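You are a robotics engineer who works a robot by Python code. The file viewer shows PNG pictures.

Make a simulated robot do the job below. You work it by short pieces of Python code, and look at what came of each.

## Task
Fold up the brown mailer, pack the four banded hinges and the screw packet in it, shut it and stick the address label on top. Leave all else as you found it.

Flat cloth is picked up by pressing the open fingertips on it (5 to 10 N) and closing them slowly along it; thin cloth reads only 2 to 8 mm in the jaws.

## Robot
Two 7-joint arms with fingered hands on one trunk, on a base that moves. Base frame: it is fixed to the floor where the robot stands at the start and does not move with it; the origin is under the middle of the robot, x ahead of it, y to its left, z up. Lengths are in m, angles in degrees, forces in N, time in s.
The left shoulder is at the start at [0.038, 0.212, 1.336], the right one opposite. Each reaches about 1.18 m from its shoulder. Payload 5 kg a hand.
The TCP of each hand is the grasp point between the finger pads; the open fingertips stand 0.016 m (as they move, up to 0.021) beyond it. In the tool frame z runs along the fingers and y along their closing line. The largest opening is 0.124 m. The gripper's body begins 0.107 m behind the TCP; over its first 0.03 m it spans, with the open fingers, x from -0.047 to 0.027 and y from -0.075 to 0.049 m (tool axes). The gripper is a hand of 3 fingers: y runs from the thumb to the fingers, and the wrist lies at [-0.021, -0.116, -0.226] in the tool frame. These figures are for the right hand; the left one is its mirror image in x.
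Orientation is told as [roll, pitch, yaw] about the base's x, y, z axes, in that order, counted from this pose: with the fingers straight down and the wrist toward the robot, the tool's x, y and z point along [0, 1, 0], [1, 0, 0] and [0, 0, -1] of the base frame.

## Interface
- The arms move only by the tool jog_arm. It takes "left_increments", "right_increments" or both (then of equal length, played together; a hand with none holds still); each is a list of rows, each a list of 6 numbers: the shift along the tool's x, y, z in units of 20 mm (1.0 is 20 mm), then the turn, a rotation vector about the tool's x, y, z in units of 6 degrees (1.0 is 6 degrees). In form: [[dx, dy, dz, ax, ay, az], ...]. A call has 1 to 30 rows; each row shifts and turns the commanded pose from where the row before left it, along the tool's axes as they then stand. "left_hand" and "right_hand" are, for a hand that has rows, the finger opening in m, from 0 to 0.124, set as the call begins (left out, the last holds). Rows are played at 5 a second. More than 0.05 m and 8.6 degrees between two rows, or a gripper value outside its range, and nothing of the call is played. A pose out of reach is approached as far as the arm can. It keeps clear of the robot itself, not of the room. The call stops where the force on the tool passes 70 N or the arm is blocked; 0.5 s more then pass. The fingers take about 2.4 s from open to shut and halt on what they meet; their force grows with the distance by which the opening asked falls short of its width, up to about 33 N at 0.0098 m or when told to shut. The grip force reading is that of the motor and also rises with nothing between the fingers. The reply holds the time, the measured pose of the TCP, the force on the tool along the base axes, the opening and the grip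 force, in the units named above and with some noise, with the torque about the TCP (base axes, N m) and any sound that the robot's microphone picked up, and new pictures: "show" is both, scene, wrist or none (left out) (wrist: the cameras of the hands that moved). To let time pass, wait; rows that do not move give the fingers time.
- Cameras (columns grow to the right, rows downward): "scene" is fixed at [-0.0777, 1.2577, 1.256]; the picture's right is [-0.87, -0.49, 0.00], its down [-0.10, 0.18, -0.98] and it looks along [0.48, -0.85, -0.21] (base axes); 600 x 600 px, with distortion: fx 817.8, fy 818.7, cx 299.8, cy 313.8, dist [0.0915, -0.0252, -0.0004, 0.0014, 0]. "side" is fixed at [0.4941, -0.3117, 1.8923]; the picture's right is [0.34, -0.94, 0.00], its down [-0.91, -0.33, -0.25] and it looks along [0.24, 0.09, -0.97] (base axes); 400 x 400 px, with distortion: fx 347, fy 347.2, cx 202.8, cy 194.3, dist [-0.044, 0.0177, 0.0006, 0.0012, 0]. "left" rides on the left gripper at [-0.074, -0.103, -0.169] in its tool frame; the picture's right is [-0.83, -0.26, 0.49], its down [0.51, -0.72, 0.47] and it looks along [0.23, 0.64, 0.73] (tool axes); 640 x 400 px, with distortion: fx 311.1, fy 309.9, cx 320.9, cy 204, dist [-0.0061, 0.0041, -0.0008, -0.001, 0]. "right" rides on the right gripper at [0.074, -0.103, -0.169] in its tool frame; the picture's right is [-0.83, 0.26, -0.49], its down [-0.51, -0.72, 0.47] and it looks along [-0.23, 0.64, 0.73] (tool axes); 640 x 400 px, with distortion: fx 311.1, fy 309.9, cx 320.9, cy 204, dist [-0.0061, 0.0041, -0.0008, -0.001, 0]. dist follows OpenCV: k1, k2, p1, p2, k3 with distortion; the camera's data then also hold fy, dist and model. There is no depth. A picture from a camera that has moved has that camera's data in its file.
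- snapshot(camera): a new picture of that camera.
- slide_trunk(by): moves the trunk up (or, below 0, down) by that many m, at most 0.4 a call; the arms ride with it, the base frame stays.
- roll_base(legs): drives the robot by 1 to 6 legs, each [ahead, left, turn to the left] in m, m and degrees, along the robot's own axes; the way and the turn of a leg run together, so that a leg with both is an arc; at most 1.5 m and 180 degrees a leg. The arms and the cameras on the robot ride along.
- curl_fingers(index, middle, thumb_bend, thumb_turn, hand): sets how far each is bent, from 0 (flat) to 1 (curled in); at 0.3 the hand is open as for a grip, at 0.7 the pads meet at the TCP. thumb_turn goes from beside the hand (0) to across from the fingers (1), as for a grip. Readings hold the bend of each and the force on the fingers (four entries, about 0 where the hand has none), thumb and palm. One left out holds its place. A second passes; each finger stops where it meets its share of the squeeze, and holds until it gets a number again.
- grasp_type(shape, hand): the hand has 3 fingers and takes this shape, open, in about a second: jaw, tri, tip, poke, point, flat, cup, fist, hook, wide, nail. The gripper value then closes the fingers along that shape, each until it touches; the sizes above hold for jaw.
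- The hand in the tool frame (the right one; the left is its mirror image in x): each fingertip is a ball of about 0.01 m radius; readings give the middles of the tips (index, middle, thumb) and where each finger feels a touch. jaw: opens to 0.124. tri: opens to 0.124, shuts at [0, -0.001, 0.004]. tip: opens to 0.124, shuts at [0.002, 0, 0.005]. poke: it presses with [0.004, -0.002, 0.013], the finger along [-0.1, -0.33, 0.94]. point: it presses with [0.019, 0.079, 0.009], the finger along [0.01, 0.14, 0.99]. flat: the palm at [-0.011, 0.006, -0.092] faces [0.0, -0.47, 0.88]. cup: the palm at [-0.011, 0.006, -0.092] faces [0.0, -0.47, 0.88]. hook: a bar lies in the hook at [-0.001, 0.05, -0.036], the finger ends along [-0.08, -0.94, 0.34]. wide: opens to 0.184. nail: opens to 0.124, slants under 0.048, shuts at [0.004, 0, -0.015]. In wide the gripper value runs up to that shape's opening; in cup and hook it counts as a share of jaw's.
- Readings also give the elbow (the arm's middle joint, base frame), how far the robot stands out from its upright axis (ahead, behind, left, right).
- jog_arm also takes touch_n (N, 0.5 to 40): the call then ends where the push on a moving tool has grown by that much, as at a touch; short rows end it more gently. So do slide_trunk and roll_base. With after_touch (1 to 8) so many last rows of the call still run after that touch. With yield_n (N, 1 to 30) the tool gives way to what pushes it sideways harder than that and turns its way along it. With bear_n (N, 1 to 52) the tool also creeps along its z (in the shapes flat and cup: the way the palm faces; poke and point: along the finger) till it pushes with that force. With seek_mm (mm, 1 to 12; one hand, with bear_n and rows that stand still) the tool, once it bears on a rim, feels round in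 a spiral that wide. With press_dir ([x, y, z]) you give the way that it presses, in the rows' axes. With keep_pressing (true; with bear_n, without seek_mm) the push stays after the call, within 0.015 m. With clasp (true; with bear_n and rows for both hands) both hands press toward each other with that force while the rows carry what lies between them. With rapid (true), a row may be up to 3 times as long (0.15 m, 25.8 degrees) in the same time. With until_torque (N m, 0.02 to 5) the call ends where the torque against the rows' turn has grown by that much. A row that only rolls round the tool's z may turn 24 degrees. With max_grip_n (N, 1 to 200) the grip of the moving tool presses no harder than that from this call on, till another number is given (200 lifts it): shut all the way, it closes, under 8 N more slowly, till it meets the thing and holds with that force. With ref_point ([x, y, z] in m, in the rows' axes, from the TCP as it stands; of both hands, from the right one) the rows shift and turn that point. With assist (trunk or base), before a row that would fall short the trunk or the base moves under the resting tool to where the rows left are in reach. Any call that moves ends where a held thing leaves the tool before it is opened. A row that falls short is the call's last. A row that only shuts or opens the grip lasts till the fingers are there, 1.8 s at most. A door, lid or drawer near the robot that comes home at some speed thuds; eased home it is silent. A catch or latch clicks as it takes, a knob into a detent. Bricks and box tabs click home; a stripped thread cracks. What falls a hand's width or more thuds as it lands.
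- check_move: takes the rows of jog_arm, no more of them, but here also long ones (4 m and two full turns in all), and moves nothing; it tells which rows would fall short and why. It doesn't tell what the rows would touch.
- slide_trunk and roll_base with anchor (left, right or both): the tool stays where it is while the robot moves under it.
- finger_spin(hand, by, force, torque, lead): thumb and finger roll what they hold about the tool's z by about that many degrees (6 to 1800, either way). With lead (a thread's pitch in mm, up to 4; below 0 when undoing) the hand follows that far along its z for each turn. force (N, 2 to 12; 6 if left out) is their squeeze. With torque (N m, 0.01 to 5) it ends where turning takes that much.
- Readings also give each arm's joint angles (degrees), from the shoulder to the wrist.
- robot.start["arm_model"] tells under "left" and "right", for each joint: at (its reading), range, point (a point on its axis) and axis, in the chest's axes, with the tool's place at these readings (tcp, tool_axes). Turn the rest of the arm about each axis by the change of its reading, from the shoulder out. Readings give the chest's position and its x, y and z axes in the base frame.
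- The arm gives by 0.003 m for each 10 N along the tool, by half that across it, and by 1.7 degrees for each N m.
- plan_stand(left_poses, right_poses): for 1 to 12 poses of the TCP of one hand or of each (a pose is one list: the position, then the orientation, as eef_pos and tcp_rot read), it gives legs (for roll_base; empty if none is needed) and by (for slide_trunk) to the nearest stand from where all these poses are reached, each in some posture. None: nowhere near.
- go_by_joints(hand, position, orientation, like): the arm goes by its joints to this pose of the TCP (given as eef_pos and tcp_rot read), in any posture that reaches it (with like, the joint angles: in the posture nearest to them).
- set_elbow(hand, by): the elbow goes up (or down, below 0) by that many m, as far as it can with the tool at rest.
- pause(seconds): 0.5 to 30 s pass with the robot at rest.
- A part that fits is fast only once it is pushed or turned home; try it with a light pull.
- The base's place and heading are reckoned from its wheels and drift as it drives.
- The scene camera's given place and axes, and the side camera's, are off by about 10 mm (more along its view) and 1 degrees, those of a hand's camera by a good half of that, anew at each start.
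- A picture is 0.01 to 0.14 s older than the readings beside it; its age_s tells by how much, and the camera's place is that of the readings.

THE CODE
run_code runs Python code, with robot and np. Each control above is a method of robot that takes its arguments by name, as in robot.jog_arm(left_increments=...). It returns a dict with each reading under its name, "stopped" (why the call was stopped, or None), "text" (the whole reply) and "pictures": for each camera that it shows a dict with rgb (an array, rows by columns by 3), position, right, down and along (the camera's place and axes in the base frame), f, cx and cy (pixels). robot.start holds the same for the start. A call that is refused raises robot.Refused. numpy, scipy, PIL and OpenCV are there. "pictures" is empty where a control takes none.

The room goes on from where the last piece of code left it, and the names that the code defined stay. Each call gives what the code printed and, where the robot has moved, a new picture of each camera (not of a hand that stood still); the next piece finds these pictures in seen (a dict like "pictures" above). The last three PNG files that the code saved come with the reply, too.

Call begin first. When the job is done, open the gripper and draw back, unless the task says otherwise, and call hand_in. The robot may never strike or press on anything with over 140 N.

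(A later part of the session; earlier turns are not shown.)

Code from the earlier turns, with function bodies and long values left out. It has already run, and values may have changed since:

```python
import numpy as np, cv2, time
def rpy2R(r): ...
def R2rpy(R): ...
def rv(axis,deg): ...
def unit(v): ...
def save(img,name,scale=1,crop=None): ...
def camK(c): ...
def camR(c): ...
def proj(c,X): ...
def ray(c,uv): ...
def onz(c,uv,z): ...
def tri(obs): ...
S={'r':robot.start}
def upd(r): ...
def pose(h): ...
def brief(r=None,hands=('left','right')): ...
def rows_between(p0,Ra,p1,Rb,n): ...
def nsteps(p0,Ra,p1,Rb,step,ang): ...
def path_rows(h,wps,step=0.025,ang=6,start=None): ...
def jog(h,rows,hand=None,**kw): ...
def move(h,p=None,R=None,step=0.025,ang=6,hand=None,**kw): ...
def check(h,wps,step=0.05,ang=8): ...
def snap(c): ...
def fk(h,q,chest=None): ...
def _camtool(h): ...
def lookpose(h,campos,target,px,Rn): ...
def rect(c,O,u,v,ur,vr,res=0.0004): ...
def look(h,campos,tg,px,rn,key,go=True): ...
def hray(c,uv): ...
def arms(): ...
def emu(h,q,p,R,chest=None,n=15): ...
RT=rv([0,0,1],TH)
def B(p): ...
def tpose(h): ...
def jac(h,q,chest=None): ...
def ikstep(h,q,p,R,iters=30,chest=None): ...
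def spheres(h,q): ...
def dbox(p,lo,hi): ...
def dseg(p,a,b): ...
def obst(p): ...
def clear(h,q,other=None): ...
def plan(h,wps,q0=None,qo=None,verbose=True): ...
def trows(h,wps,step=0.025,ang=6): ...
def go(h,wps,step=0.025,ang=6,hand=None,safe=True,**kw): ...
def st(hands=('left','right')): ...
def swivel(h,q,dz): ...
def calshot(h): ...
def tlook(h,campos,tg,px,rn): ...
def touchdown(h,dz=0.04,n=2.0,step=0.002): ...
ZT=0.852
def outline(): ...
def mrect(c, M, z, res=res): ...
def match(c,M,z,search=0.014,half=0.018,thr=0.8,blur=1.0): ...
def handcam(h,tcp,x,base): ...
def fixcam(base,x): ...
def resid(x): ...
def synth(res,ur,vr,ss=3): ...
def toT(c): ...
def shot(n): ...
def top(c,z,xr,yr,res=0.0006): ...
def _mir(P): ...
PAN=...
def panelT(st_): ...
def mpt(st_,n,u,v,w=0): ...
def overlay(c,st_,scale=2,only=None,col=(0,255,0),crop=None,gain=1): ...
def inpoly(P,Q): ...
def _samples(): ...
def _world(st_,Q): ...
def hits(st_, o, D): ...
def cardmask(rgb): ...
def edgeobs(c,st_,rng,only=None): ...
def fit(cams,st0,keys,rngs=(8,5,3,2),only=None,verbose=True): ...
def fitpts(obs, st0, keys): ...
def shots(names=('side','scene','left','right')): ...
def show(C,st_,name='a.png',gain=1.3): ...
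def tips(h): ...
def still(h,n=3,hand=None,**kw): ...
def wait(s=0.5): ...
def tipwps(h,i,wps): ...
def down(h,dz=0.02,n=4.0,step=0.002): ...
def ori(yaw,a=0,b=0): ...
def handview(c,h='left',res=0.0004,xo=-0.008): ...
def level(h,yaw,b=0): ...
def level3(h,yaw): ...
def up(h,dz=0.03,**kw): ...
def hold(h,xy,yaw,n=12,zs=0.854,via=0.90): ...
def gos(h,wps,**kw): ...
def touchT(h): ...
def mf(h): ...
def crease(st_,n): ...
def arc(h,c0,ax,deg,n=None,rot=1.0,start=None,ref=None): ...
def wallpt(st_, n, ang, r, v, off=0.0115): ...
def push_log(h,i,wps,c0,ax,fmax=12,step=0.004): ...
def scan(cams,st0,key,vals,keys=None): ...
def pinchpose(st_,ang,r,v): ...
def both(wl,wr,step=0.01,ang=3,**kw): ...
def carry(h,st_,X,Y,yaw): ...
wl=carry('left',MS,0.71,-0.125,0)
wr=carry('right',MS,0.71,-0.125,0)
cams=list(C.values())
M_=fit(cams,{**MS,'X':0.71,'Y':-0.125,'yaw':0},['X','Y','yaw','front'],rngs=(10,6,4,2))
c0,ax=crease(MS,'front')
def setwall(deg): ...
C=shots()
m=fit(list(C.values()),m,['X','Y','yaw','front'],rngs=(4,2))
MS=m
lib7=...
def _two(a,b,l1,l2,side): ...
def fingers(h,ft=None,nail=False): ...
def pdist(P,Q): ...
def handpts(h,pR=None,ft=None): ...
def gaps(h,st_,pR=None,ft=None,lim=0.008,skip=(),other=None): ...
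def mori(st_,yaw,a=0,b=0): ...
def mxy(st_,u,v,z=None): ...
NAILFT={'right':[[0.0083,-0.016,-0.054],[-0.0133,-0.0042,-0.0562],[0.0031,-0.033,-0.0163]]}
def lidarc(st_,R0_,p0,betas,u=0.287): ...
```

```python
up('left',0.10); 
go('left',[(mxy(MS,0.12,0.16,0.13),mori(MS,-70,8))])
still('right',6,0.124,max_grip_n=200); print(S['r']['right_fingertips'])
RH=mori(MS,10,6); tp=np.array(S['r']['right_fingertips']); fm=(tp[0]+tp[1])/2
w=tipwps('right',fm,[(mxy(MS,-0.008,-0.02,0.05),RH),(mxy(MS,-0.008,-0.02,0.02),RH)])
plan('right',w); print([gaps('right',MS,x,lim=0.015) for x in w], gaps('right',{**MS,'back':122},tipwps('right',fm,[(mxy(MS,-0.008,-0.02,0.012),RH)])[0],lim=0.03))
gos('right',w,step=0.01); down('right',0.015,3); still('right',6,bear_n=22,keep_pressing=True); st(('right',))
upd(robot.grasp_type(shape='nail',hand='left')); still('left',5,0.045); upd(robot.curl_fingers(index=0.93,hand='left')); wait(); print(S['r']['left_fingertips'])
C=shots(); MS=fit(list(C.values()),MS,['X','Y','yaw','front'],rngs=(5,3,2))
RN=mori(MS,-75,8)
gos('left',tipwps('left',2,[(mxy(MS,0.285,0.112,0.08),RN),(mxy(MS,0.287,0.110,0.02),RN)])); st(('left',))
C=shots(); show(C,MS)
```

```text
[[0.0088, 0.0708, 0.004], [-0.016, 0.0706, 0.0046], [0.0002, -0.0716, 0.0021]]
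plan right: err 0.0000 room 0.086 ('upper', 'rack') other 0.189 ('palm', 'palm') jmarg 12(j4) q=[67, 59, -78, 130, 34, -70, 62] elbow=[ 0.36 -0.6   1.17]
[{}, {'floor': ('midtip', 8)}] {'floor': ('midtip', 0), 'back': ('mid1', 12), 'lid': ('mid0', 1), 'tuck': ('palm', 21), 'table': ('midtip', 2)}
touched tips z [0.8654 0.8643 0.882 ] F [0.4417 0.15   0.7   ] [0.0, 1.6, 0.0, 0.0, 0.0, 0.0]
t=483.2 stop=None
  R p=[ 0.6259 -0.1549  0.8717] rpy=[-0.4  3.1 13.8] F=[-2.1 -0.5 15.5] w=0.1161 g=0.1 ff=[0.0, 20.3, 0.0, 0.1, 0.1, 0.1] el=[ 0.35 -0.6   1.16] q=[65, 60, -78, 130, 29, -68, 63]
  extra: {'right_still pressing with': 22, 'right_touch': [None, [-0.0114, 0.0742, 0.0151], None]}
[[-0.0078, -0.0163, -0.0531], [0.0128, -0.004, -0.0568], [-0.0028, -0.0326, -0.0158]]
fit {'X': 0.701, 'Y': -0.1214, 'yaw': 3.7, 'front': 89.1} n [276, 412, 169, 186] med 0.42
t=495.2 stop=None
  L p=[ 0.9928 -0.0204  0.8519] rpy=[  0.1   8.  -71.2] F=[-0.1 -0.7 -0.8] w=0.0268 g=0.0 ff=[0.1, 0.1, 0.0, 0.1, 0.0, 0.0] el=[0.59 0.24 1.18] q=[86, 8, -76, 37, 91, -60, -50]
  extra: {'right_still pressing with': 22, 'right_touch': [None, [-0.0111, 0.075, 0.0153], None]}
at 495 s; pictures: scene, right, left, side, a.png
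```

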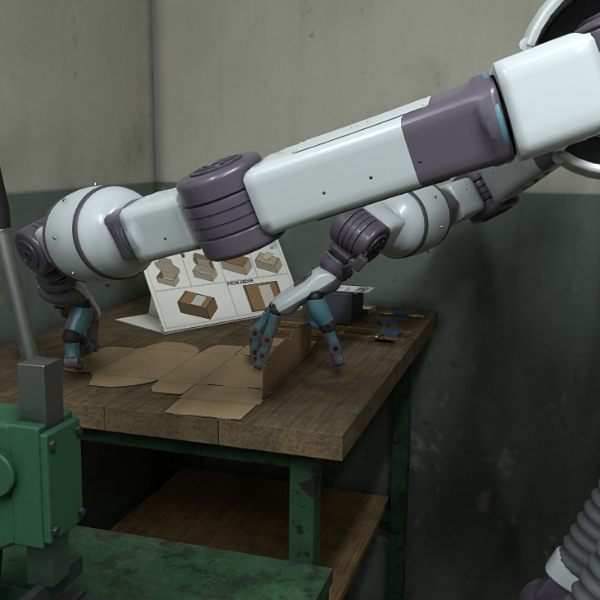

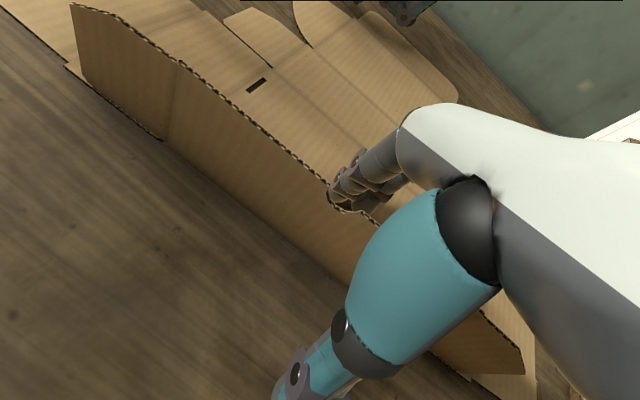

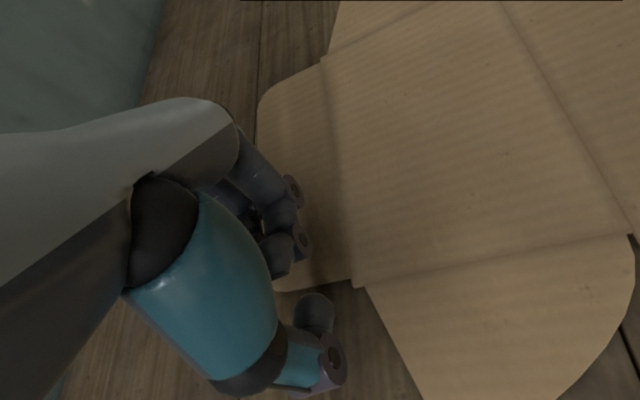

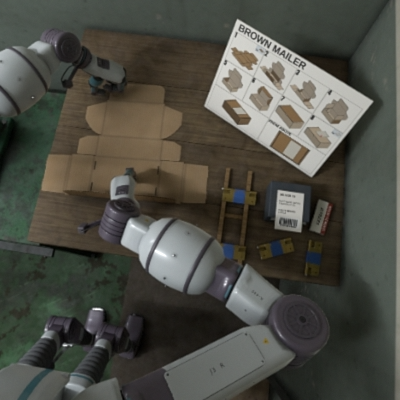

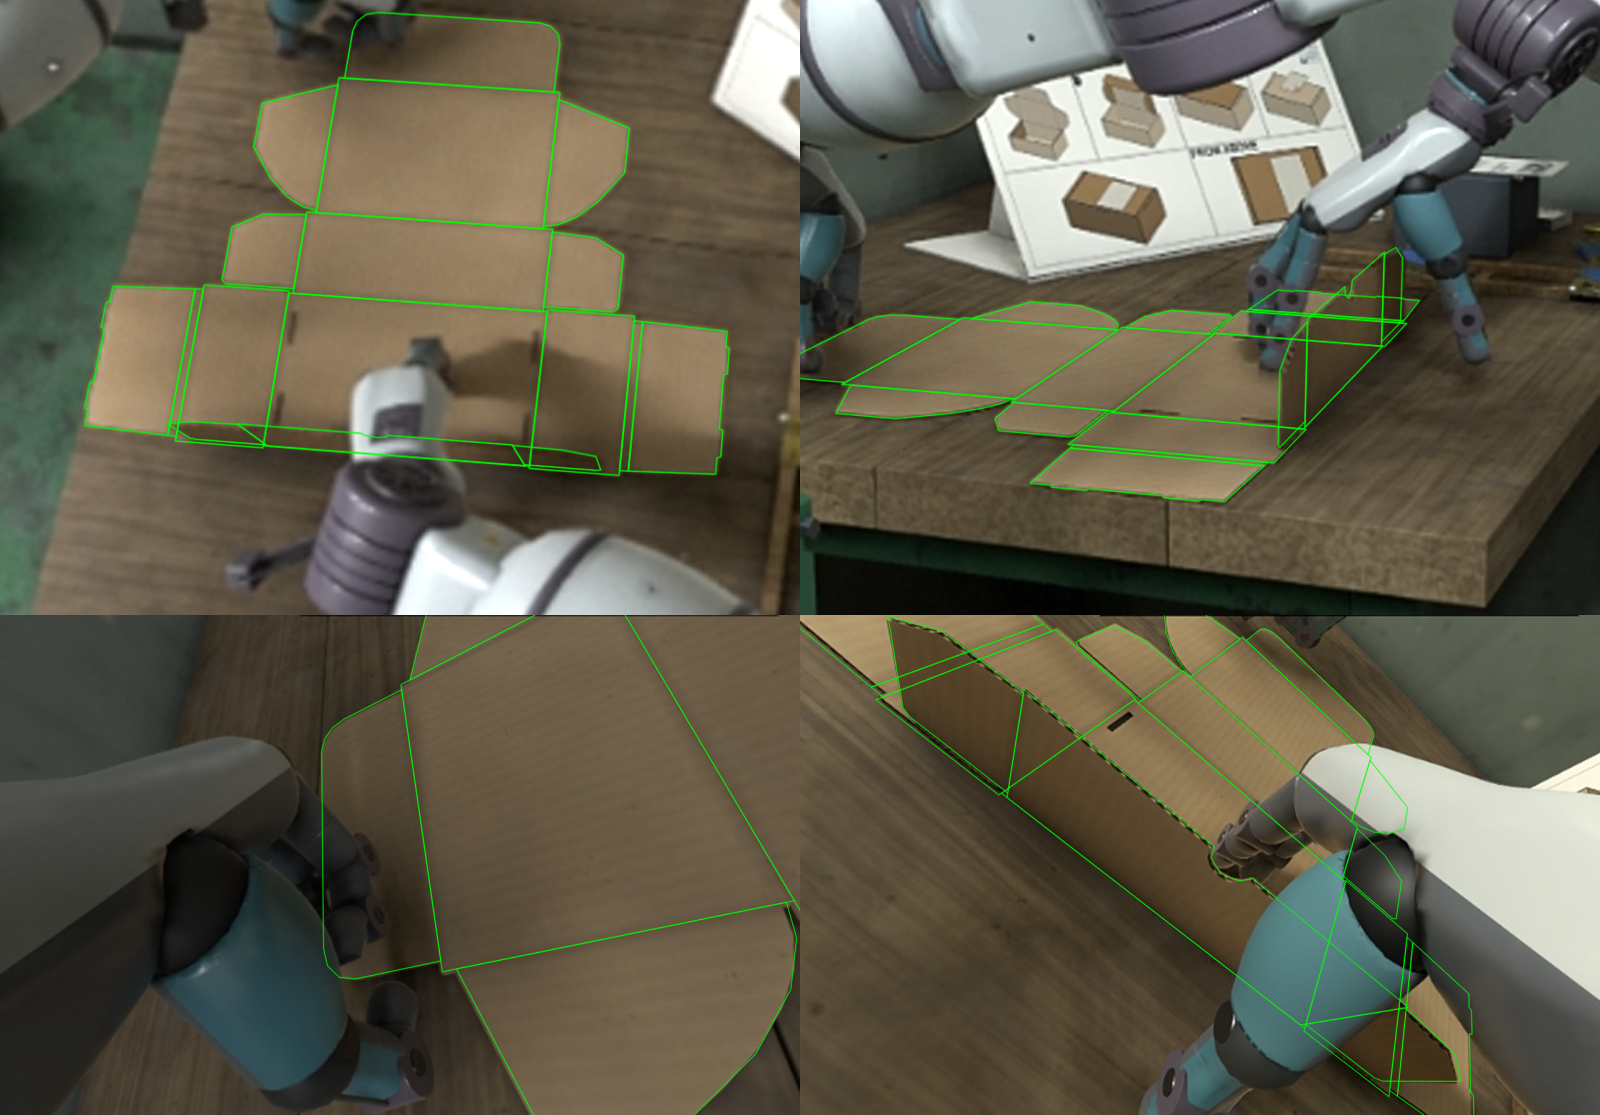

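```python
still('right',6,bear_n=28,keep_pressing=True)
def tom(st_,p):
    return rv([0,0,1],-st_['yaw'])@(np.array(p)-[st_['X'],st_['Y'],ZT])
def vm(st_,F): return np.round(rv([0,0,1],-st_['yaw'])@np.array(F),1)
down('left',0.016,2.5); r=still('left',6,bear_n=5); print(tom(MS,tips('left')[2]),tom(MS,touchT('left')[2]))
dv=rv([0,0,1],MS['yaw'])@np.array([0,-1.,0])
p,R=tpose('left'); r=jog('left',trows('left',[(p+dv*0.005,R)],0.002)+[[0]*6]*3,bear_n=5)
for i in range(7):
    p,R=tpose('left')
    r=jog('left',trows('left',[(p+dv*0.0015,R)],0.002)+[[0]*6]*4,bear_n=5); tc=touchT('left')[2]
    print(tom(MS,tips('left')[2]),'F',vm(MS,mf('left')),r['left_finger forces'],tom(MS,tc) if tc else None,r['stopped'])
    if vm(MS,mf('left'))[1]>4.2: break
C=shots(); M_=fit(list(C.values()),MS,['X','Y','yaw'],rngs=(5,3,2))
```

```text
touched tips z [0.896  0.898  0.8614] F [ 0.1802 -0.397   0.06  ] [0.1, 0.1, 0.0, 0.0, 0.1, 0.0]
[0.2879 0.1105 0.0099] [ 0.2933  0.1057 -0.0025]
[0.2874 0.1063 0.0117] F [-0.5  2.   5.5] [0.0, 0.0, 0.1, 0.0, 5.0, 0.0] [ 0.2936  0.1007 -0.0008] None
[0.2888 0.1053 0.0106] F [-0.2  2.1  5.6] [0.0, 0.0, 0.1, 0.1, 5.2, 0.0] [ 0.2944  0.0998 -0.0009] None
[0.2881 0.1033 0.0094] F [0.2 1.9 5. ] [0.1, 0.0, 0.0, 0.0, 5.3, 0.0] [ 0.2944  0.0987 -0.0029] None
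[0.2874 0.1022 0.0106] F [-0.1  1.9  5.6] [0.0, 0.0, 0.1, 0.0, 5.2, 0.0] [ 0.2938  0.0967 -0.0018] None
[0.2871 0.1014 0.0099] F [0.2 2.4 5.7] [0.1, 0.0, 0.0, 0.1, 5.1, 0.0] [ 0.2929  0.0963 -0.0025] None
[0.2878 0.0999 0.0111] F [-0.1  2.5  5.6] [0.0, 0.0, 0.0, 0.0, 5.9, 0.0] [ 0.293   0.0938 -0.0013] None
[0.2873 0.0993 0.0095] F [-0.8  4.6  6.4] [0.0, 0.0, 0.0, 0.1, 8.5, 0.1] [ 0.2904  0.0941 -0.0012] None
fit {'X': 0.7018, 'Y': -0.1204, 'yaw': 3.5} n [276, 488, 30, 208] med 0.39
at 514 s; pictures: scene, left, side
```

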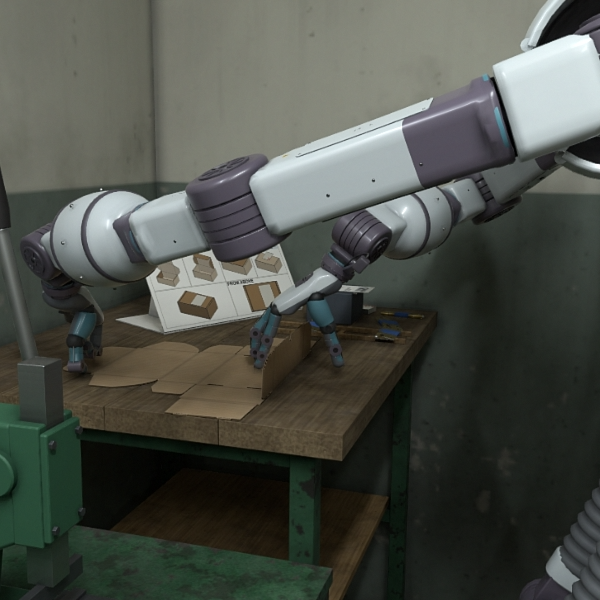

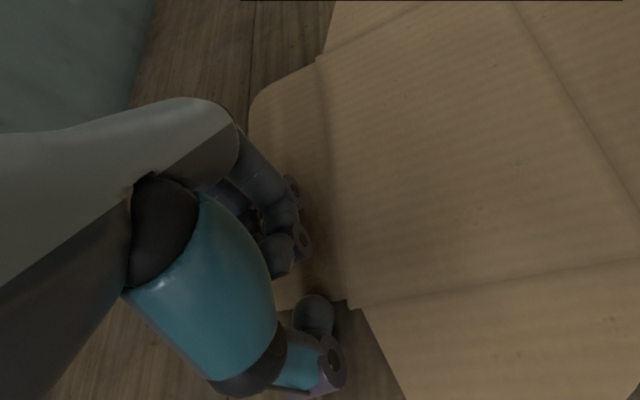

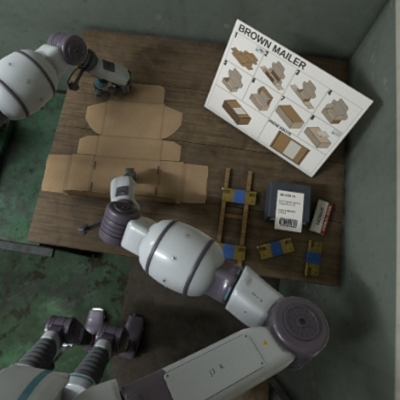

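```python
p,R=tpose('left')
r=jog('left',trows('left',[(p+dv*0.0007+[0,0,0.018],R)],0.002)+[[0]*6]*4); tc=touchT('left')[2]
print(tom(MS,tips('left')[2]),'F',vm(MS,mf('left')),r['left_finger forces'],tom(MS,tc) if tc else None,r['stopped'])
c=shot('scene'); save(c['rgb'],'b.png',7,(40,310,200,410))
```

```text
[0.2876 0.0983 0.0244] F [ 0.8  3.2 -0.5] [0.0, 0.0, 0.0, 0.0, 3.0, 0.0] [0.281  0.0907 0.014 ] None
at 519 s; pictures: scene, left, side, b.png
```

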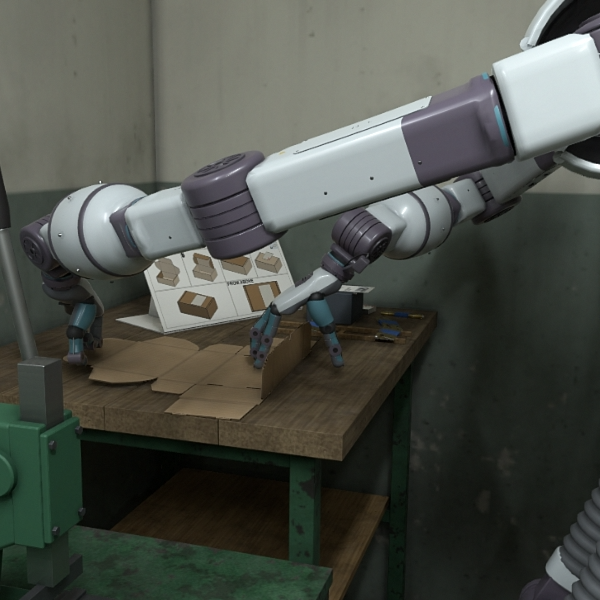

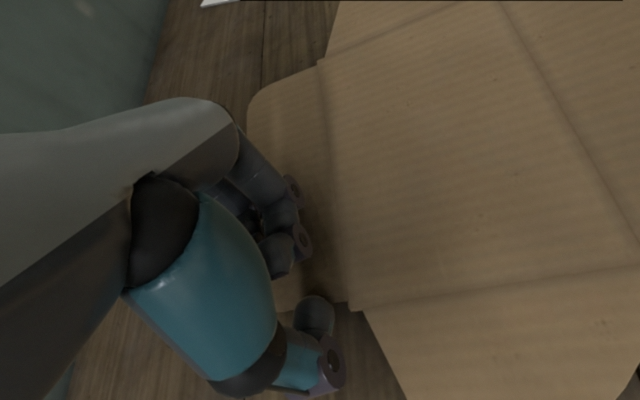

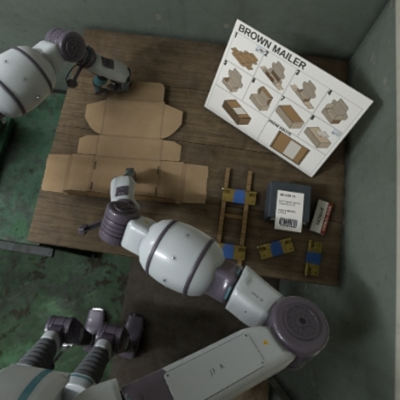

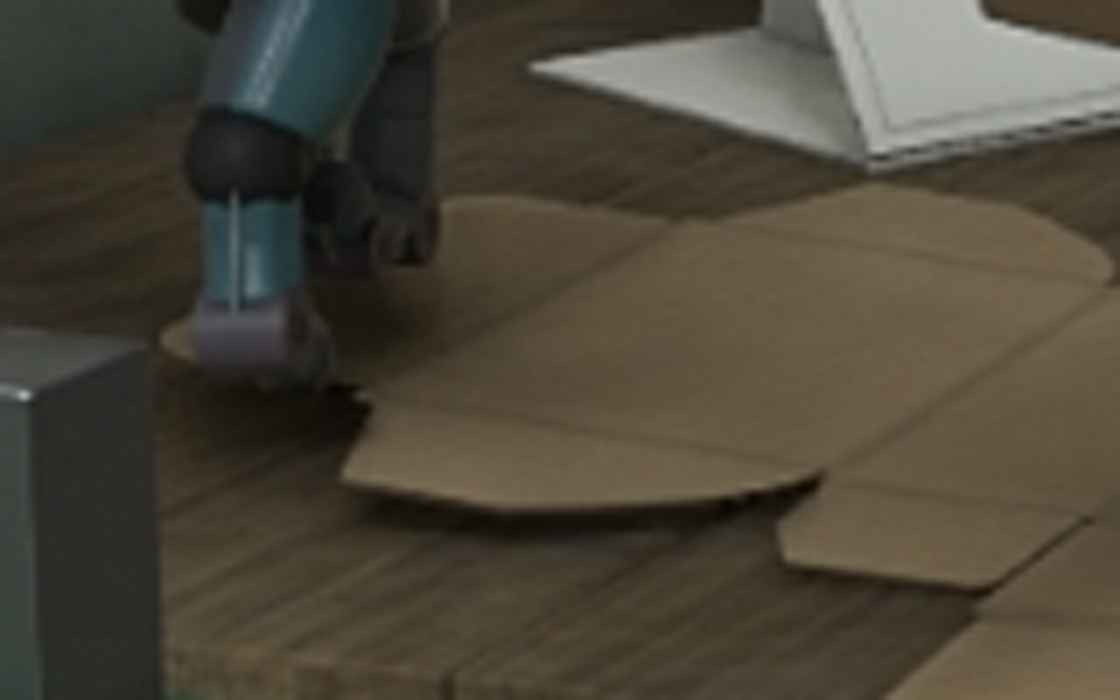

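```python
MS={**MS,**{k:M_[k] for k in ('X','Y','yaw')}}
def lidstate(b): return {**MS,'back':b,'lid':min(15,0.72*b),'tuck':min(2,0.1*b)}
b0=2.5; T0=panelT(lidstate(b0))['tuck']; pL,RL=tpose('left'); corr=0.0
def lidpose(b,corr):
    T=panelT(lidstate(b))['tuck']; Q=T[0]@T0[0].T; return (Q@(pL-T0[1])+T[1]+dv*corr,Q@RL)
prev=b0
for b in (6,10,15,20,26,32,38,44,50,56):
    # steps are taken from the commanded pose, so the push against the edge is kept
    wps=[lidpose(x,corr) for x in np.linspace(prev,b,3)[1:]]
    s0=lidpose(prev,0 if prev==b0 else cprev)
    rows=path_rows('left',[(B(a),RT@A) for a,A in wps],0.005,2,start=(B(s0[0]),RT@s0[1]))
    r=jog('left',rows+[[0]*6]*4); tc=touchT('left')[2]; F=vm(MS,mf('left')); prev=b; cprev=corr
    print(b,tom(MS,tips('left')[2]),'F',F,r['left_finger forces'],tom(MS,tc) if tc else None,r['stopped'],mf('right'))
    if tc is None or r['stopped']: break
    corr+=np.clip((2.8-F[1])*0.0004,-0.0005,0.001)
C=shots(); M_=fit(list(C.values()),lidstate(b),['X','Y','yaw','back','lid','tuck'],rngs=(12,8,5,3,2)); show(C,M_)
```

```text
6 [0.2836 0.0961 0.0459] F [ 0.   0.  -0.2] [0.1, 0.0, 0.0, 0.0, 0.0, 0.0] None None [-6.2 -3.2 28.6]
fit {'X': 0.702, 'Y': -0.1209, 'yaw': 3.2, 'back': 0.9, 'lid': 16.3, 'tuck': -7.7} n [255, 417, 7, 147] med 0.38
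at 523 s; pictures: scene, left, side, a.png
```

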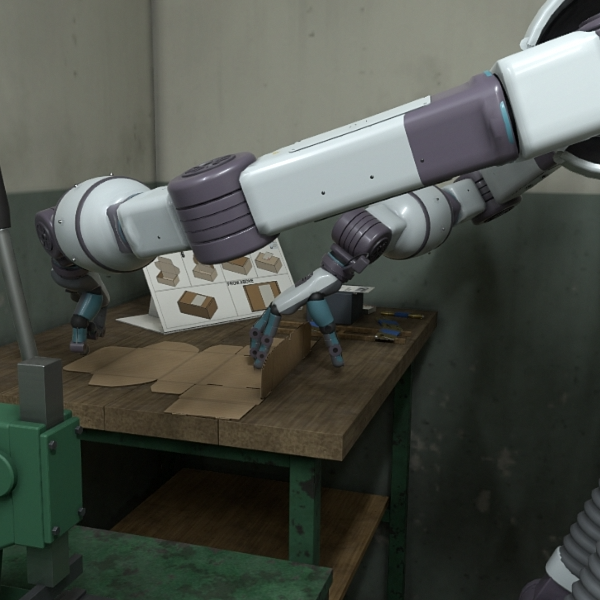

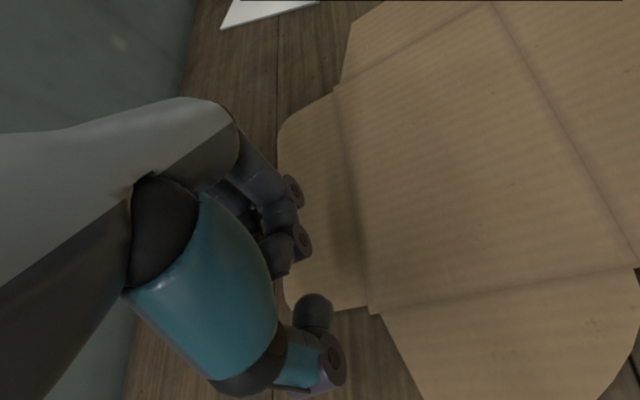

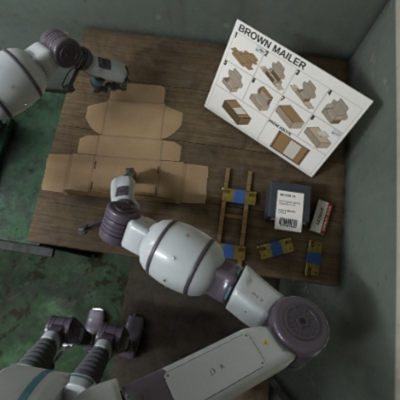

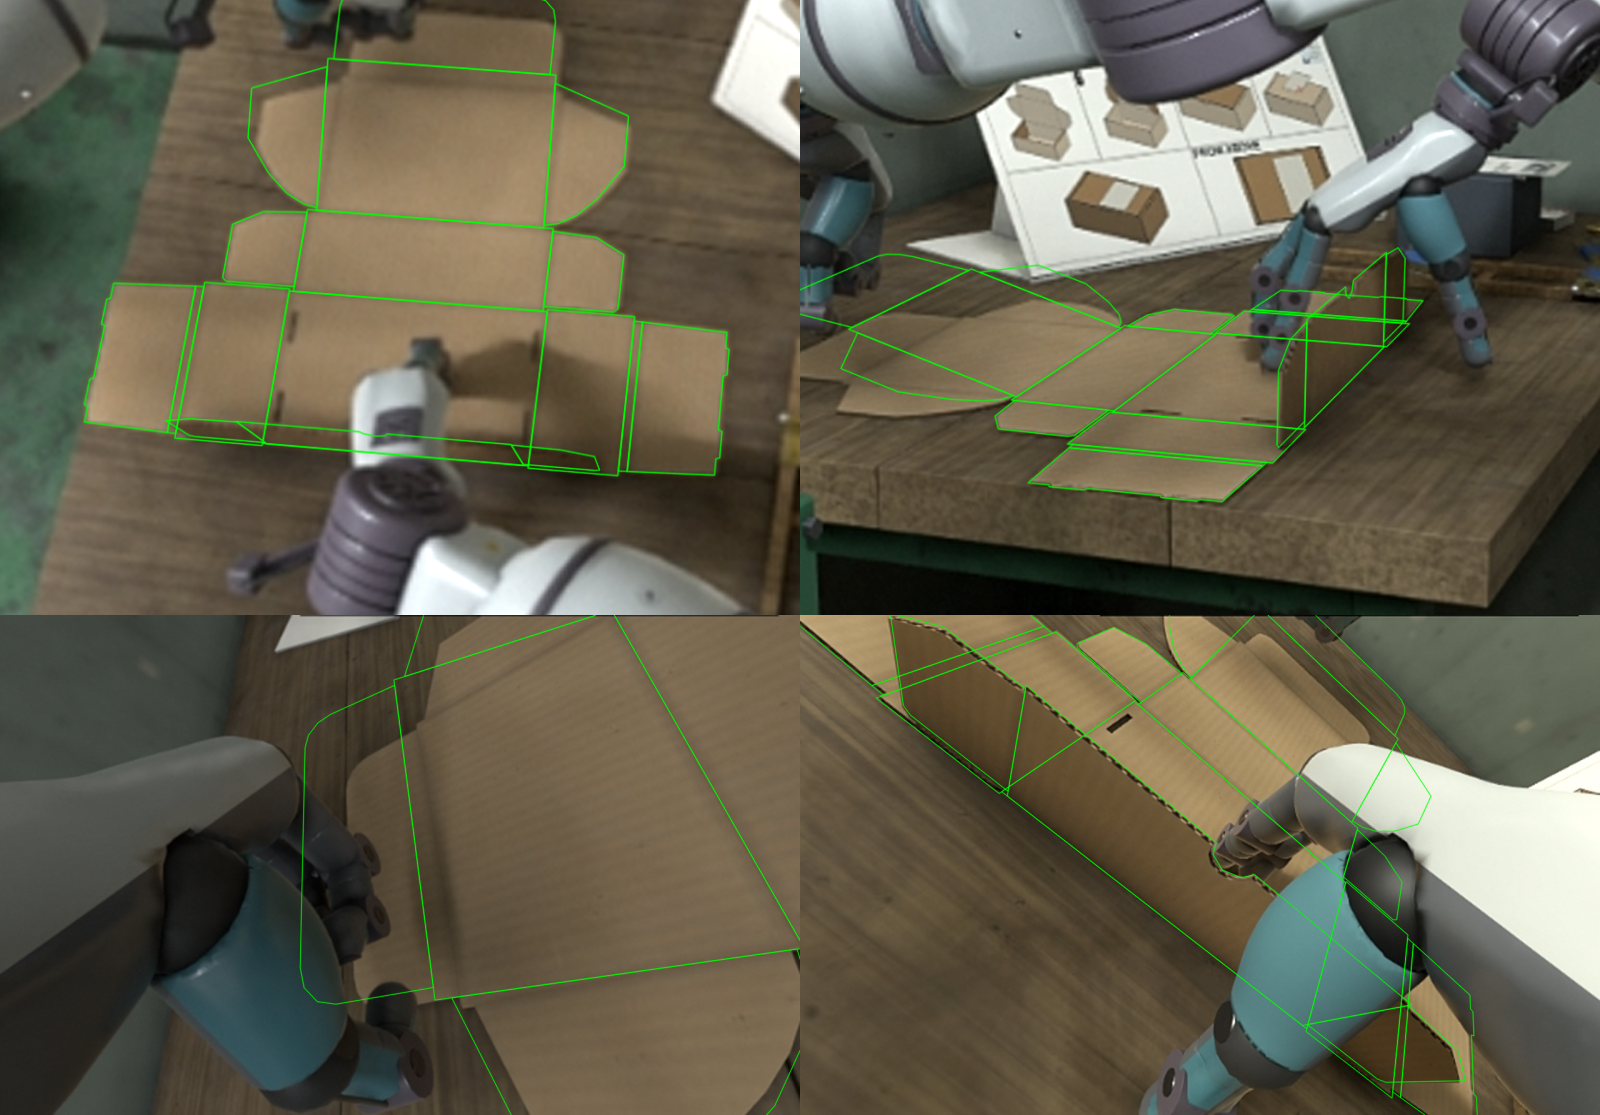

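```python
MS=fit(list(C.values()),MS,['X','Y','yaw'],rngs=(5,3,2)); dv=rv([0,0,1],MS['yaw'])@np.array([0,-1.,0])
RN=mori(MS,-72,8,13)
gos('left',tipwps('left',2,[(mxy(MS,0.29,0.112,0.04),RN),(mxy(MS,0.292,0.108,0.019),RN)]),step=0.008); print(gaps('left',MS,lim=0.012))
down('left',0.016,2.5); r=still('left',6,bear_n=5); print(tom(MS,tips('left')[2]),tom(MS,touchT('left')[2]))
def nailin(h,d,fmax,n=10,bear=5,i=2):
    for k in range(n):
        p,R=tpose(h)
        r=jog(h,trows(h,[(p+d*0.0012,R)],0.002)+[[0]*6]*4,bear_n=bear); tc=touchT(h)[i]
        print(tom(MS,tips(h)[i]),'F',vm(MS,mf(h)),r[h+'_finger forces'],tom(MS,tc) if tc else None,r['stopped'] or '')
        if -mf(h)@d>fmax: break
nailin('left',dv,4.4,12)
```

```text
fit {'X': 0.7027, 'Y': -0.121, 'yaw': 3.3} n [277, 480, 43, 209] med 0.39
{}
touched tips z [0.8935 0.8999 0.8614] F [-0.2156  0.1387  0.09  ] [0.1, 0.0, 0.0, 0.0, 0.0, 0.0]
[0.294  0.1076 0.0109] [ 0.2897  0.1011 -0.001 ]
[0.294  0.1075 0.0109] F [-0.9  0.7  5.4] [0.0, 0.1, 0.0, 0.0, 5.8, 0.1] [ 0.2893  0.1009 -0.0021] 
[0.2936 0.1074 0.009 ] F [-0.2  1.8  5.3] [0.1, 0.1, 0.0, 0.1, 5.6, 0.0] [ 0.2901  0.1011 -0.0038] 
[0.2939 0.1061 0.0105] F [-0.7  1.9  5.8] [0.0, 0.1, 0.1, 0.1, 5.1, 0.0] [ 0.2904  0.099  -0.0013] 
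[0.2944 0.1045 0.0098] F [-0.2  1.7  5.9] [0.1, 0.0, 0.0, 0.0, 6.7, 0.0] [ 0.2891  0.098  -0.0025] 
[0.2919 0.1045 0.0097] F [-0.4  2.2  5.6] [0.0, 0.0, 0.0, 0.0, 5.5, 0.1] [ 0.2888  0.0977 -0.0024] 
[0.2929 0.1019 0.0104] F [-0.1  1.9  5.7] [0.0, 0.0, 0.0, 0.0, 5.5, 0.0] [ 0.2893  0.0954 -0.0025] 
[0.294  0.102  0.0099] F [-0.5  2.2  5.9] [0.0, 0.0, 0.0, 0.1, 5.6, 0.0] [ 0.2902  0.0958 -0.0023] 
[0.2928 0.0994 0.0115] F [-0.2  1.9  5.5] [0.1, 0.0, 0.0, 0.0, 5.5, 0.0] [ 0.2894  0.0929 -0.0009] 
[0.2933 0.0992 0.0107] F [-0.2  2.   6. ] [0.1, 0.0, 0.0, 0.0, 5.6, 0.1] [ 0.2904  0.0924 -0.0009] 
[0.2932 0.0988 0.0108] F [-0.3  3.3  6.2] [0.0, 0.1, 0.1, 0.1, 7.0, 0.0] [ 0.2909  0.0926 -0.001 ] 
[0.2943 0.0978 0.0092] F [-0.6  4.2  6.4] [0.0, 0.0, 0.0, 0.1, 8.1, 0.0] [ 0.2912  0.0914 -0.0028] 
[0.2932 0.0974 0.0087] F [-0.5  5.6  6.8] [0.1, 0.0, 0.0, 0.0, 9.6, 0.0] [ 0.2895  0.0907 -0.003 ]
at 546 s; pictures: scene, left, side
```

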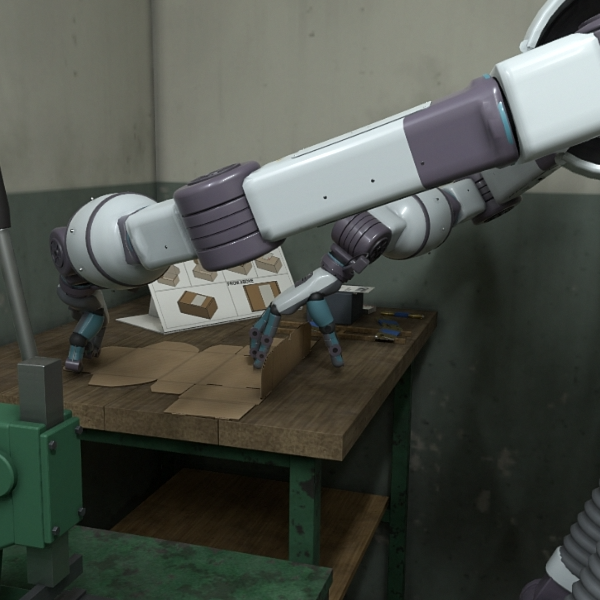

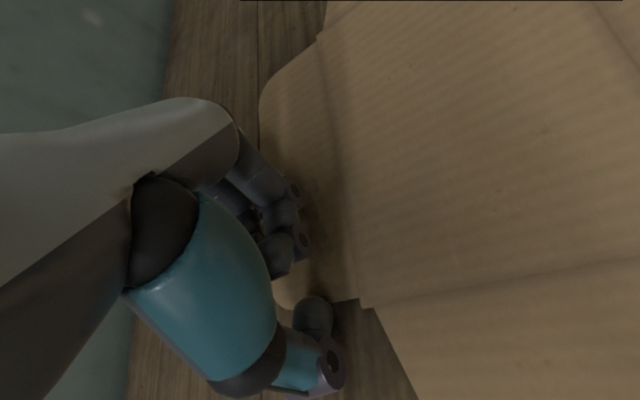

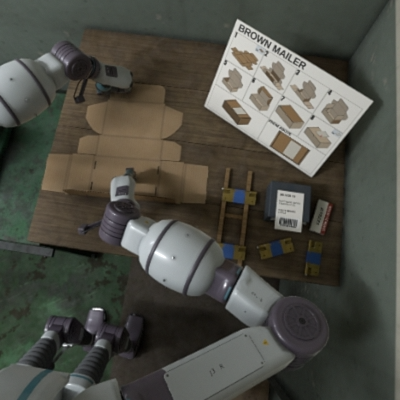

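```python
def rel(h,wps,start,step=0.004,ang=2): return path_rows(h,[(B(a),RT@A) for a,A in wps],step,ang,start=(B(start[0]),RT@start[1]))
def rep(h,i=2):
    tc=touchT(h)[i]; print(tom(MS,tips(h)[i]),'F',vm(MS,mf(h)),S['r'][h+'_finger forces'],tom(MS,tc) if tc else None,S['r']['stopped'] or ''); return tc
s0=tpose('left'); s1=(s0[0]+[0,0,0.012],s0[1])
jog('left',rel('left',[s1],s0,0.002)+[[0]*6]*4); tc=rep('left')
if tc:
  for k in range(3):
    s0=tpose('left'); piv=np.array(tc); axu=rv([0,0,1],MS['yaw'])@np.array([1.,0,0]); Q=rv(axu,-7)
    s1=(piv+Q@(s0[0]-piv)+dv*0.0008+[0,0,0.003],Q@s0[1])
    jog('left',rel('left',[s1],s0,0.002)+[[0]*6]*4); tc=rep('left')
    if not tc: break
print(R2rpy(tpose('left')[1]))
```

```text
[0.2944 0.0981 0.0174] F [ 0.8  2.5 -0.1] [0.1, 0.0, 0.0, 0.0, 2.7, 0.0] [0.2903 0.0914 0.0064] 
[0.294  0.0979 0.0206] F [0.8 2.5 0. ] [0.1, 0.0, 0.0, 0.1, 2.7, 0.0] [0.2894 0.0899 0.0101] 
[0.2931 0.0979 0.0213] F [-0.1  3.3 -0.5] [0.0, 0.0, 0.0, 0.0, 3.1, 0.0] [0.2892 0.089  0.0116] 
[0.2931 0.0973 0.0262] F [ 0.5  1.7 -0.1] [0.0, 0.0, 0.0, 0.0, 2.8, 0.0] [0.2894 0.0873 0.0165] 
[  6.9 -12.  -68.8]
at 556 s; pictures: scene, left, side
```

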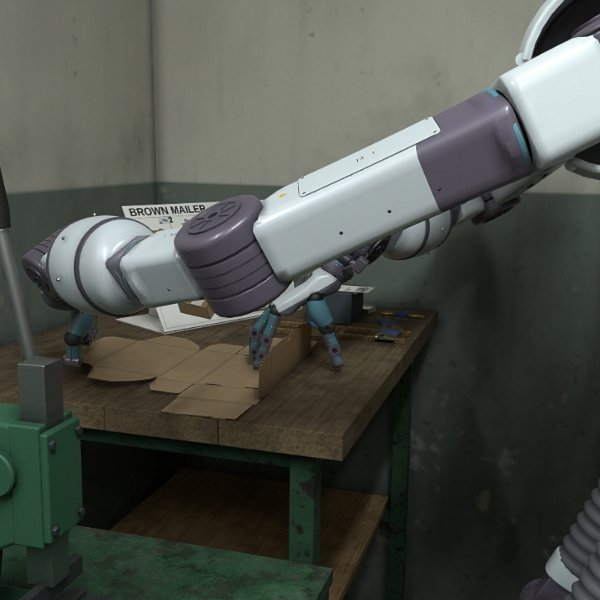

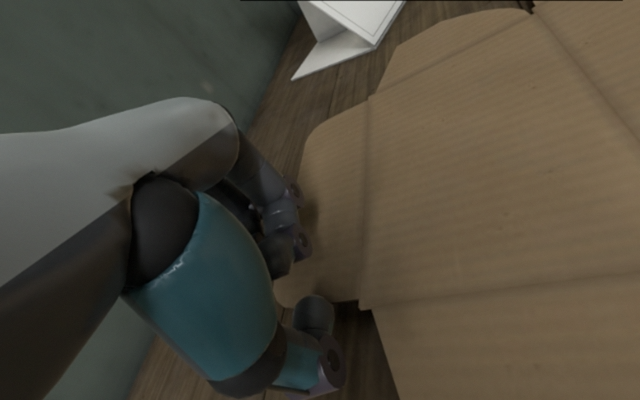

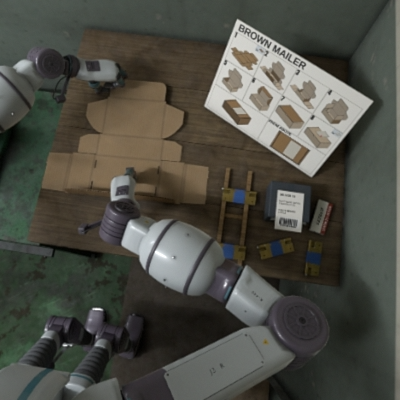

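```python
t=tips('left')[2]; R=tpose('left')[1]
gos('left',tipwps('left',2,[(t-dv*0.012,R),(t-dv*0.03+[0,0,0.08],mori(MS,-72,8,5)),(mxy(MS,0.12,0.14,0.12),mori(MS,-75,0,0))]),step=0.015)
upd(robot.grasp_type(shape='jaw',hand='left')); still('left',5,0.06); print(S['r']['left_fingertips'])
up('right',0.015); 
C=shots(); MS=fit(list(C.values()),MS,['X','Y','yaw','front'],rngs=(8,5,3,2))
def tilted(st_,g,f=None):
    # floor raised by g about the back crease, back wall flat on the bench
    Rz=rv([0,0,1],st_['yaw']); c=np.array([st_['X'],st_['Y'],0.854])+Rz@[0.0658,0,0]; o=c+Rz@rv([0,1,0],g)@[-0.0658,0,0]
    return {**st_,'X':o[0],'Y':o[1],'Z':o[2],'pitch':g,'back':g,'front':st_['front'] if f is None else f}
def frontpinch(st_,v=-0.045,r=0.055):
    T=panelT(st_)['front']; p=mpt(st_,'front',-0.0658-r,v,-0.0005); z=T[0]@[1,0,0]; y=T[0]@[0,0,1]
    return p,np.array([np.cross(y,z),y,z]).T
RL=mori(MS,-80,0,-10); tl=np.array(S['r']['left_fingertips']); mid=((tl[0]+tl[1])/2+tl[2])/2
wl=tipwps('left',mid,[(mxy(MS,0.103,0.062,0.012),RL)])[0]; ql=plan('left',[wl])['q']
SHUT=[[0.008,0.008,0.005],[-0.016,0.008,0.005],[0,-0.011,0.004]]
W=[]
for g in (0,15,30,45,55):
    s2=tilted(MS,g,MS['front']-min(12,g*0.4)); w=frontpinch(s2); W.append(w)
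    print(g,R2rpy(w[1]),gaps('left',s2,wl,lim=0.02,other=handpts('right',w,SHUT)))
plan('right',W,qo=ql)
```

```text
[[-0.0077, 0.0402, 0.0051], [0.0164, 0.0406, 0.0047], [-0.0009, -0.0415, 0.0034]]
fit {'X': 0.7034, 'Y': -0.1218, 'yaw': 2.5, 'front': 87.8} n [256, 400, 137, 187] med 0.35
plan left: err 0.0000 room 0.067 ('elbow', 'press') other 0.132 ('palm', 'palm') jmarg 49(j2) q=[78, 26, -76, 80, 92, -58, -31] elbow=[0.54 0.4  1.13]
0 [ 0.     -2.2017  2.4782] {'floor': ('thbtip', 19), 'back': ('midtip', -3), 'lid': ('midtip', 6), 'bearL': ('thbtip', 2), 'sideL': ('thbtip', 18), 'table': ('midtip', -1)}
15 [-0.      6.7983  2.4782] {'floor': ('thbtip', 19), 'back': ('midtip', -3), 'lid': ('midtip', 6), 'bearL': ('thbtip', 2), 'sideL': ('thbtip', 19), 'table': ('midtip', -1)}
30 [ 0.     15.7983  2.4782] {'floor': ('thbtip', 20), 'back': ('midtip', -3), 'lid': ('midtip', 6), 'bearL': ('thbtip', 2), 'sideL': ('thbtip', 19), 'table': ('midtip', -1)}
45 [-0.     30.7983  2.4782] {'floor': ('thbtip', 20), 'back': ('midtip', -3), 'lid': ('midtip', 6), 'bearL': ('thbtip', 2), 'sideL': ('thbtip', 20), 'table': ('midtip', -1)}
55 [-0.     40.7983  2.4782] {'floor': ('thbtip', 20), 'back': ('midtip', -3), 'lid': ('midtip', 6), 'bearL': ('thbtip', 2), 'table': ('midtip', -1)}
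plan right: err 0.0001 room 0.084 ('upper', 'rack') other 0.077 ('palm', 'palm') jmarg 10(j4) q=[84, 43, -69, 99, 78, -99, 50] elbow=[ 0.49 -0.51  1.21]
at 569 s; pictures: scene, right, left, side
```

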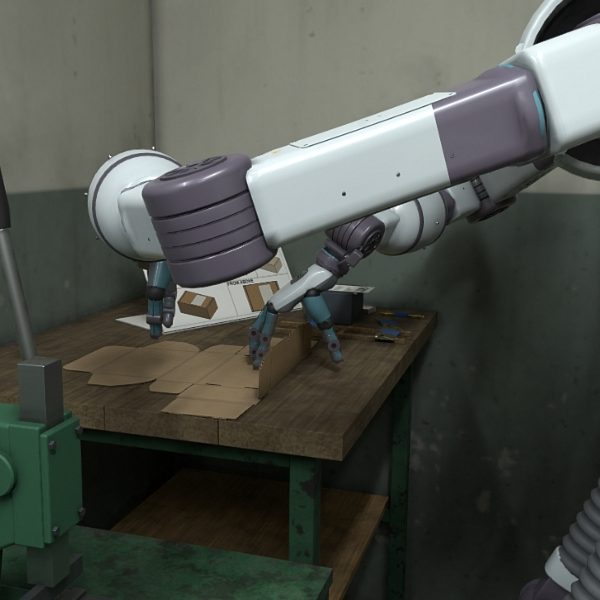

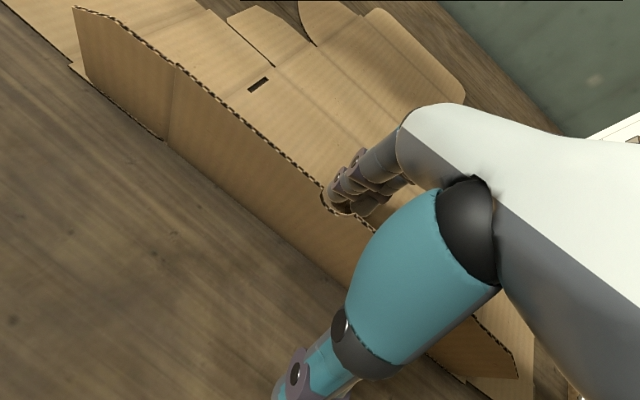

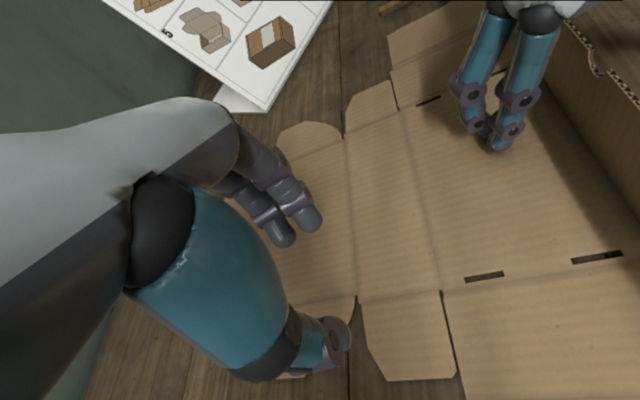

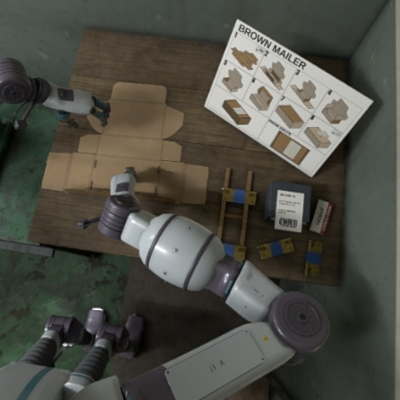

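```python
RL=level3('left',-90+MS['yaw'])@rv([0,1,0],-3)
wl=tipwps('left',mid,[(mxy(MS,0.094,0.052,0.012),RL)])[0]
for g in (30,45,55,60):
    s2=tilted(MS,g,MS['front']-12); print(g,gaps('left',s2,wl,lim=0.02,other=handpts('right',frontpinch(s2),SHUT)))
gos('left',tipwps('left',mid,[(mxy(MS,0.094,0.052,0.06),RL),(mxy(MS,0.094,0.052,0.021),RL)]),step=0.015)
down('left',0.015,3); still('left',6,bear_n=24,keep_pressing=True); st(('left',))
p,R=frontpinch(MS)
go('right',[(p+[0,0,0.005],R)],step=0.01); still('right',5,0.04); go('right',[(p,R)],step=0.01); print(gaps('right',MS,lim=0.02))
still('right',6,0.0,max_grip_n=20); st(('right',))
```

```text
30 {'floor': ('idxtip', 11), 'back': ('midtip', -1), 'bearL': ('thbtip', 5), 'table': ('midtip', 1)}
45 {'floor': ('idxtip', 11), 'back': ('midtip', -1), 'bearL': ('thbtip', 5), 'table': ('midtip', 1)}
55 {'floor': ('idxtip', 11), 'back': ('midtip', -1), 'fearL': ('cam', 14), 'bearL': ('thbtip', 5), 'table': ('midtip', 1)}
60 {'floor': ('idxtip', 11), 'front': ('palm', 19), 'back': ('midtip', -1), 'fearL': ('cam', 16), 'bearL': ('thbtip', 5), 'table': ('midtip', 1)}
touched tips z [0.8655 0.8646 0.8657] F [ 0.0616 -0.3305  0.03  ] [0.1, 0.1, 0.0, 0.1, 0.0, 0.1]
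t=578.1 stop=None
  L p=[ 0.7956 -0.0682  0.8695] rpy=[ -2.6  -0.2 -87.8] F=[ 0.2  1.1 18.5] w=0.0612 g=0.0 ff=[0.0, 9.9, 0.0, 0.0, 15.2, 0.0] el=[0.54 0.39 1.13] q=[78, 25, -77, 82, 90, -58, -40]
  extra: {'left_still pressing with': 24, 'left_touch': [None, [0.0214, 0.0368, 0.0144], [-0.0041, -0.0479, 0.0169]]}
{'front': ('midtip', 19)}
t=586.6 stop=None
  R p=[ 0.6379 -0.1685  0.9096] rpy=[ 0.1 -2.4  2.6] F=[ 0.1 -0.1  0.1] w=0.0013 g=20.2 ff=[9.4, 7.5, 0.1, 0.0, 16.5, 0.0] el=[ 0.34 -0.6   1.16] q=[63, 60, -74, 134, 22, -75, 74]
  extra: {'left_still pressing with': 24, 'left_touch': [None, [0.0217, 0.0364, 0.0158], [-0.0051, -0.0459, 0.0159]], 'right_touch': [[0.0079, 0.0002, 0.004], [-0.0149, 0.0002, 0.0053], [0.0001, -0.0036, 0.0033]]}
at 587 s; pictures: scene, right, left, side
```

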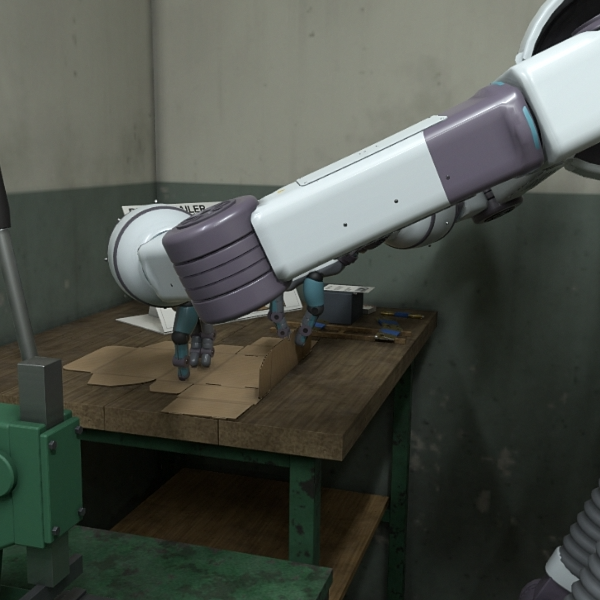

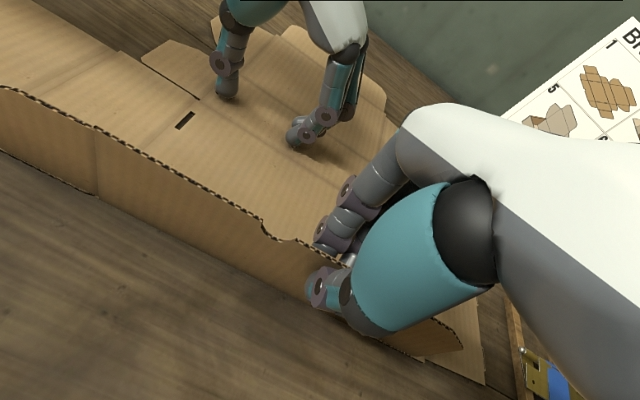

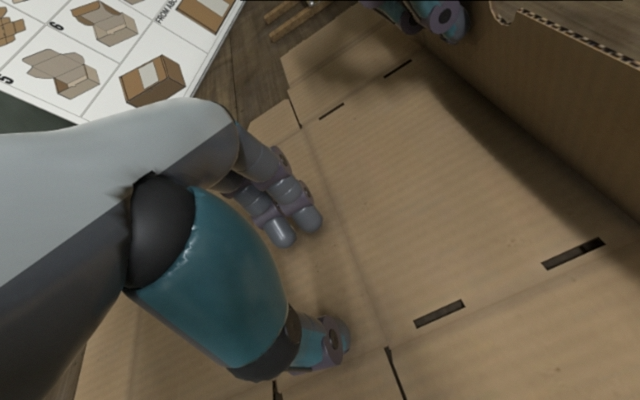

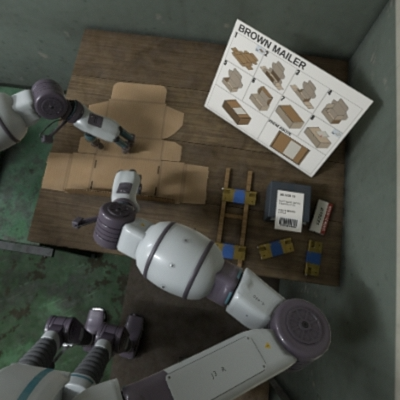

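```python
def tl_(g): return tilted(MS,g,MS['front']-min(6,g*0.15))
def tiltto(g0,g1):
    gs=np.linspace(g0,g1,int(abs(g1-g0)/3)+2)[1:]
    wps=[frontpinch(tl_(g)) for g in gs]
    pl=plan('right',wps,verbose=False); assert pl['room']>0.02 and pl['err']<0.003
    r=jog('right',rel('right',wps,frontpinch(tl_(g0)),0.008,3)+[[0]*6]*4)
    print(g1,'F',vm(MS,mf('right')),r['right_finger forces'],'L',vm(MS,mf('left')),r['stopped']); return np.linalg.norm(mf('right'))<10 and not r['stopped']
g=0
for g1 in (8,18,30,42,55):
    ok=tiltto(g,g1); g=g1
    if not ok: break
C=shots(); show(C,tl_(g))
```

```text
8 F [ 0.9  1.5 -1.6] [9.6, 7.4, 0.0, 0.0, 16.2, 0.0] L [-1.   3.5 23.5] None
18 F [ 0.2 -1.9 -2.3] [9.3, 8.1, 0.1, 0.0, 16.3, 0.0] L [-1.2  3.7 23.8] None
30 F [ 0.1 -0.8 -2.8] [9.4, 8.2, 0.1, 0.0, 16.0, 0.1] L [-1.4  4.  23.7] None
42 F [-0.4 -3.5 -2.6] [9.2, 8.1, 0.1, 0.1, 16.4, 0.0] L [-1.5  4.6 24. ] None
55 F [-0.7 -1.4 -3.1] [8.4, 9.1, 0.1, 0.0, 15.9, 0.1] L [-0.6  3.5 24.4] None
at 596 s; pictures: scene, right, side, a.png
```

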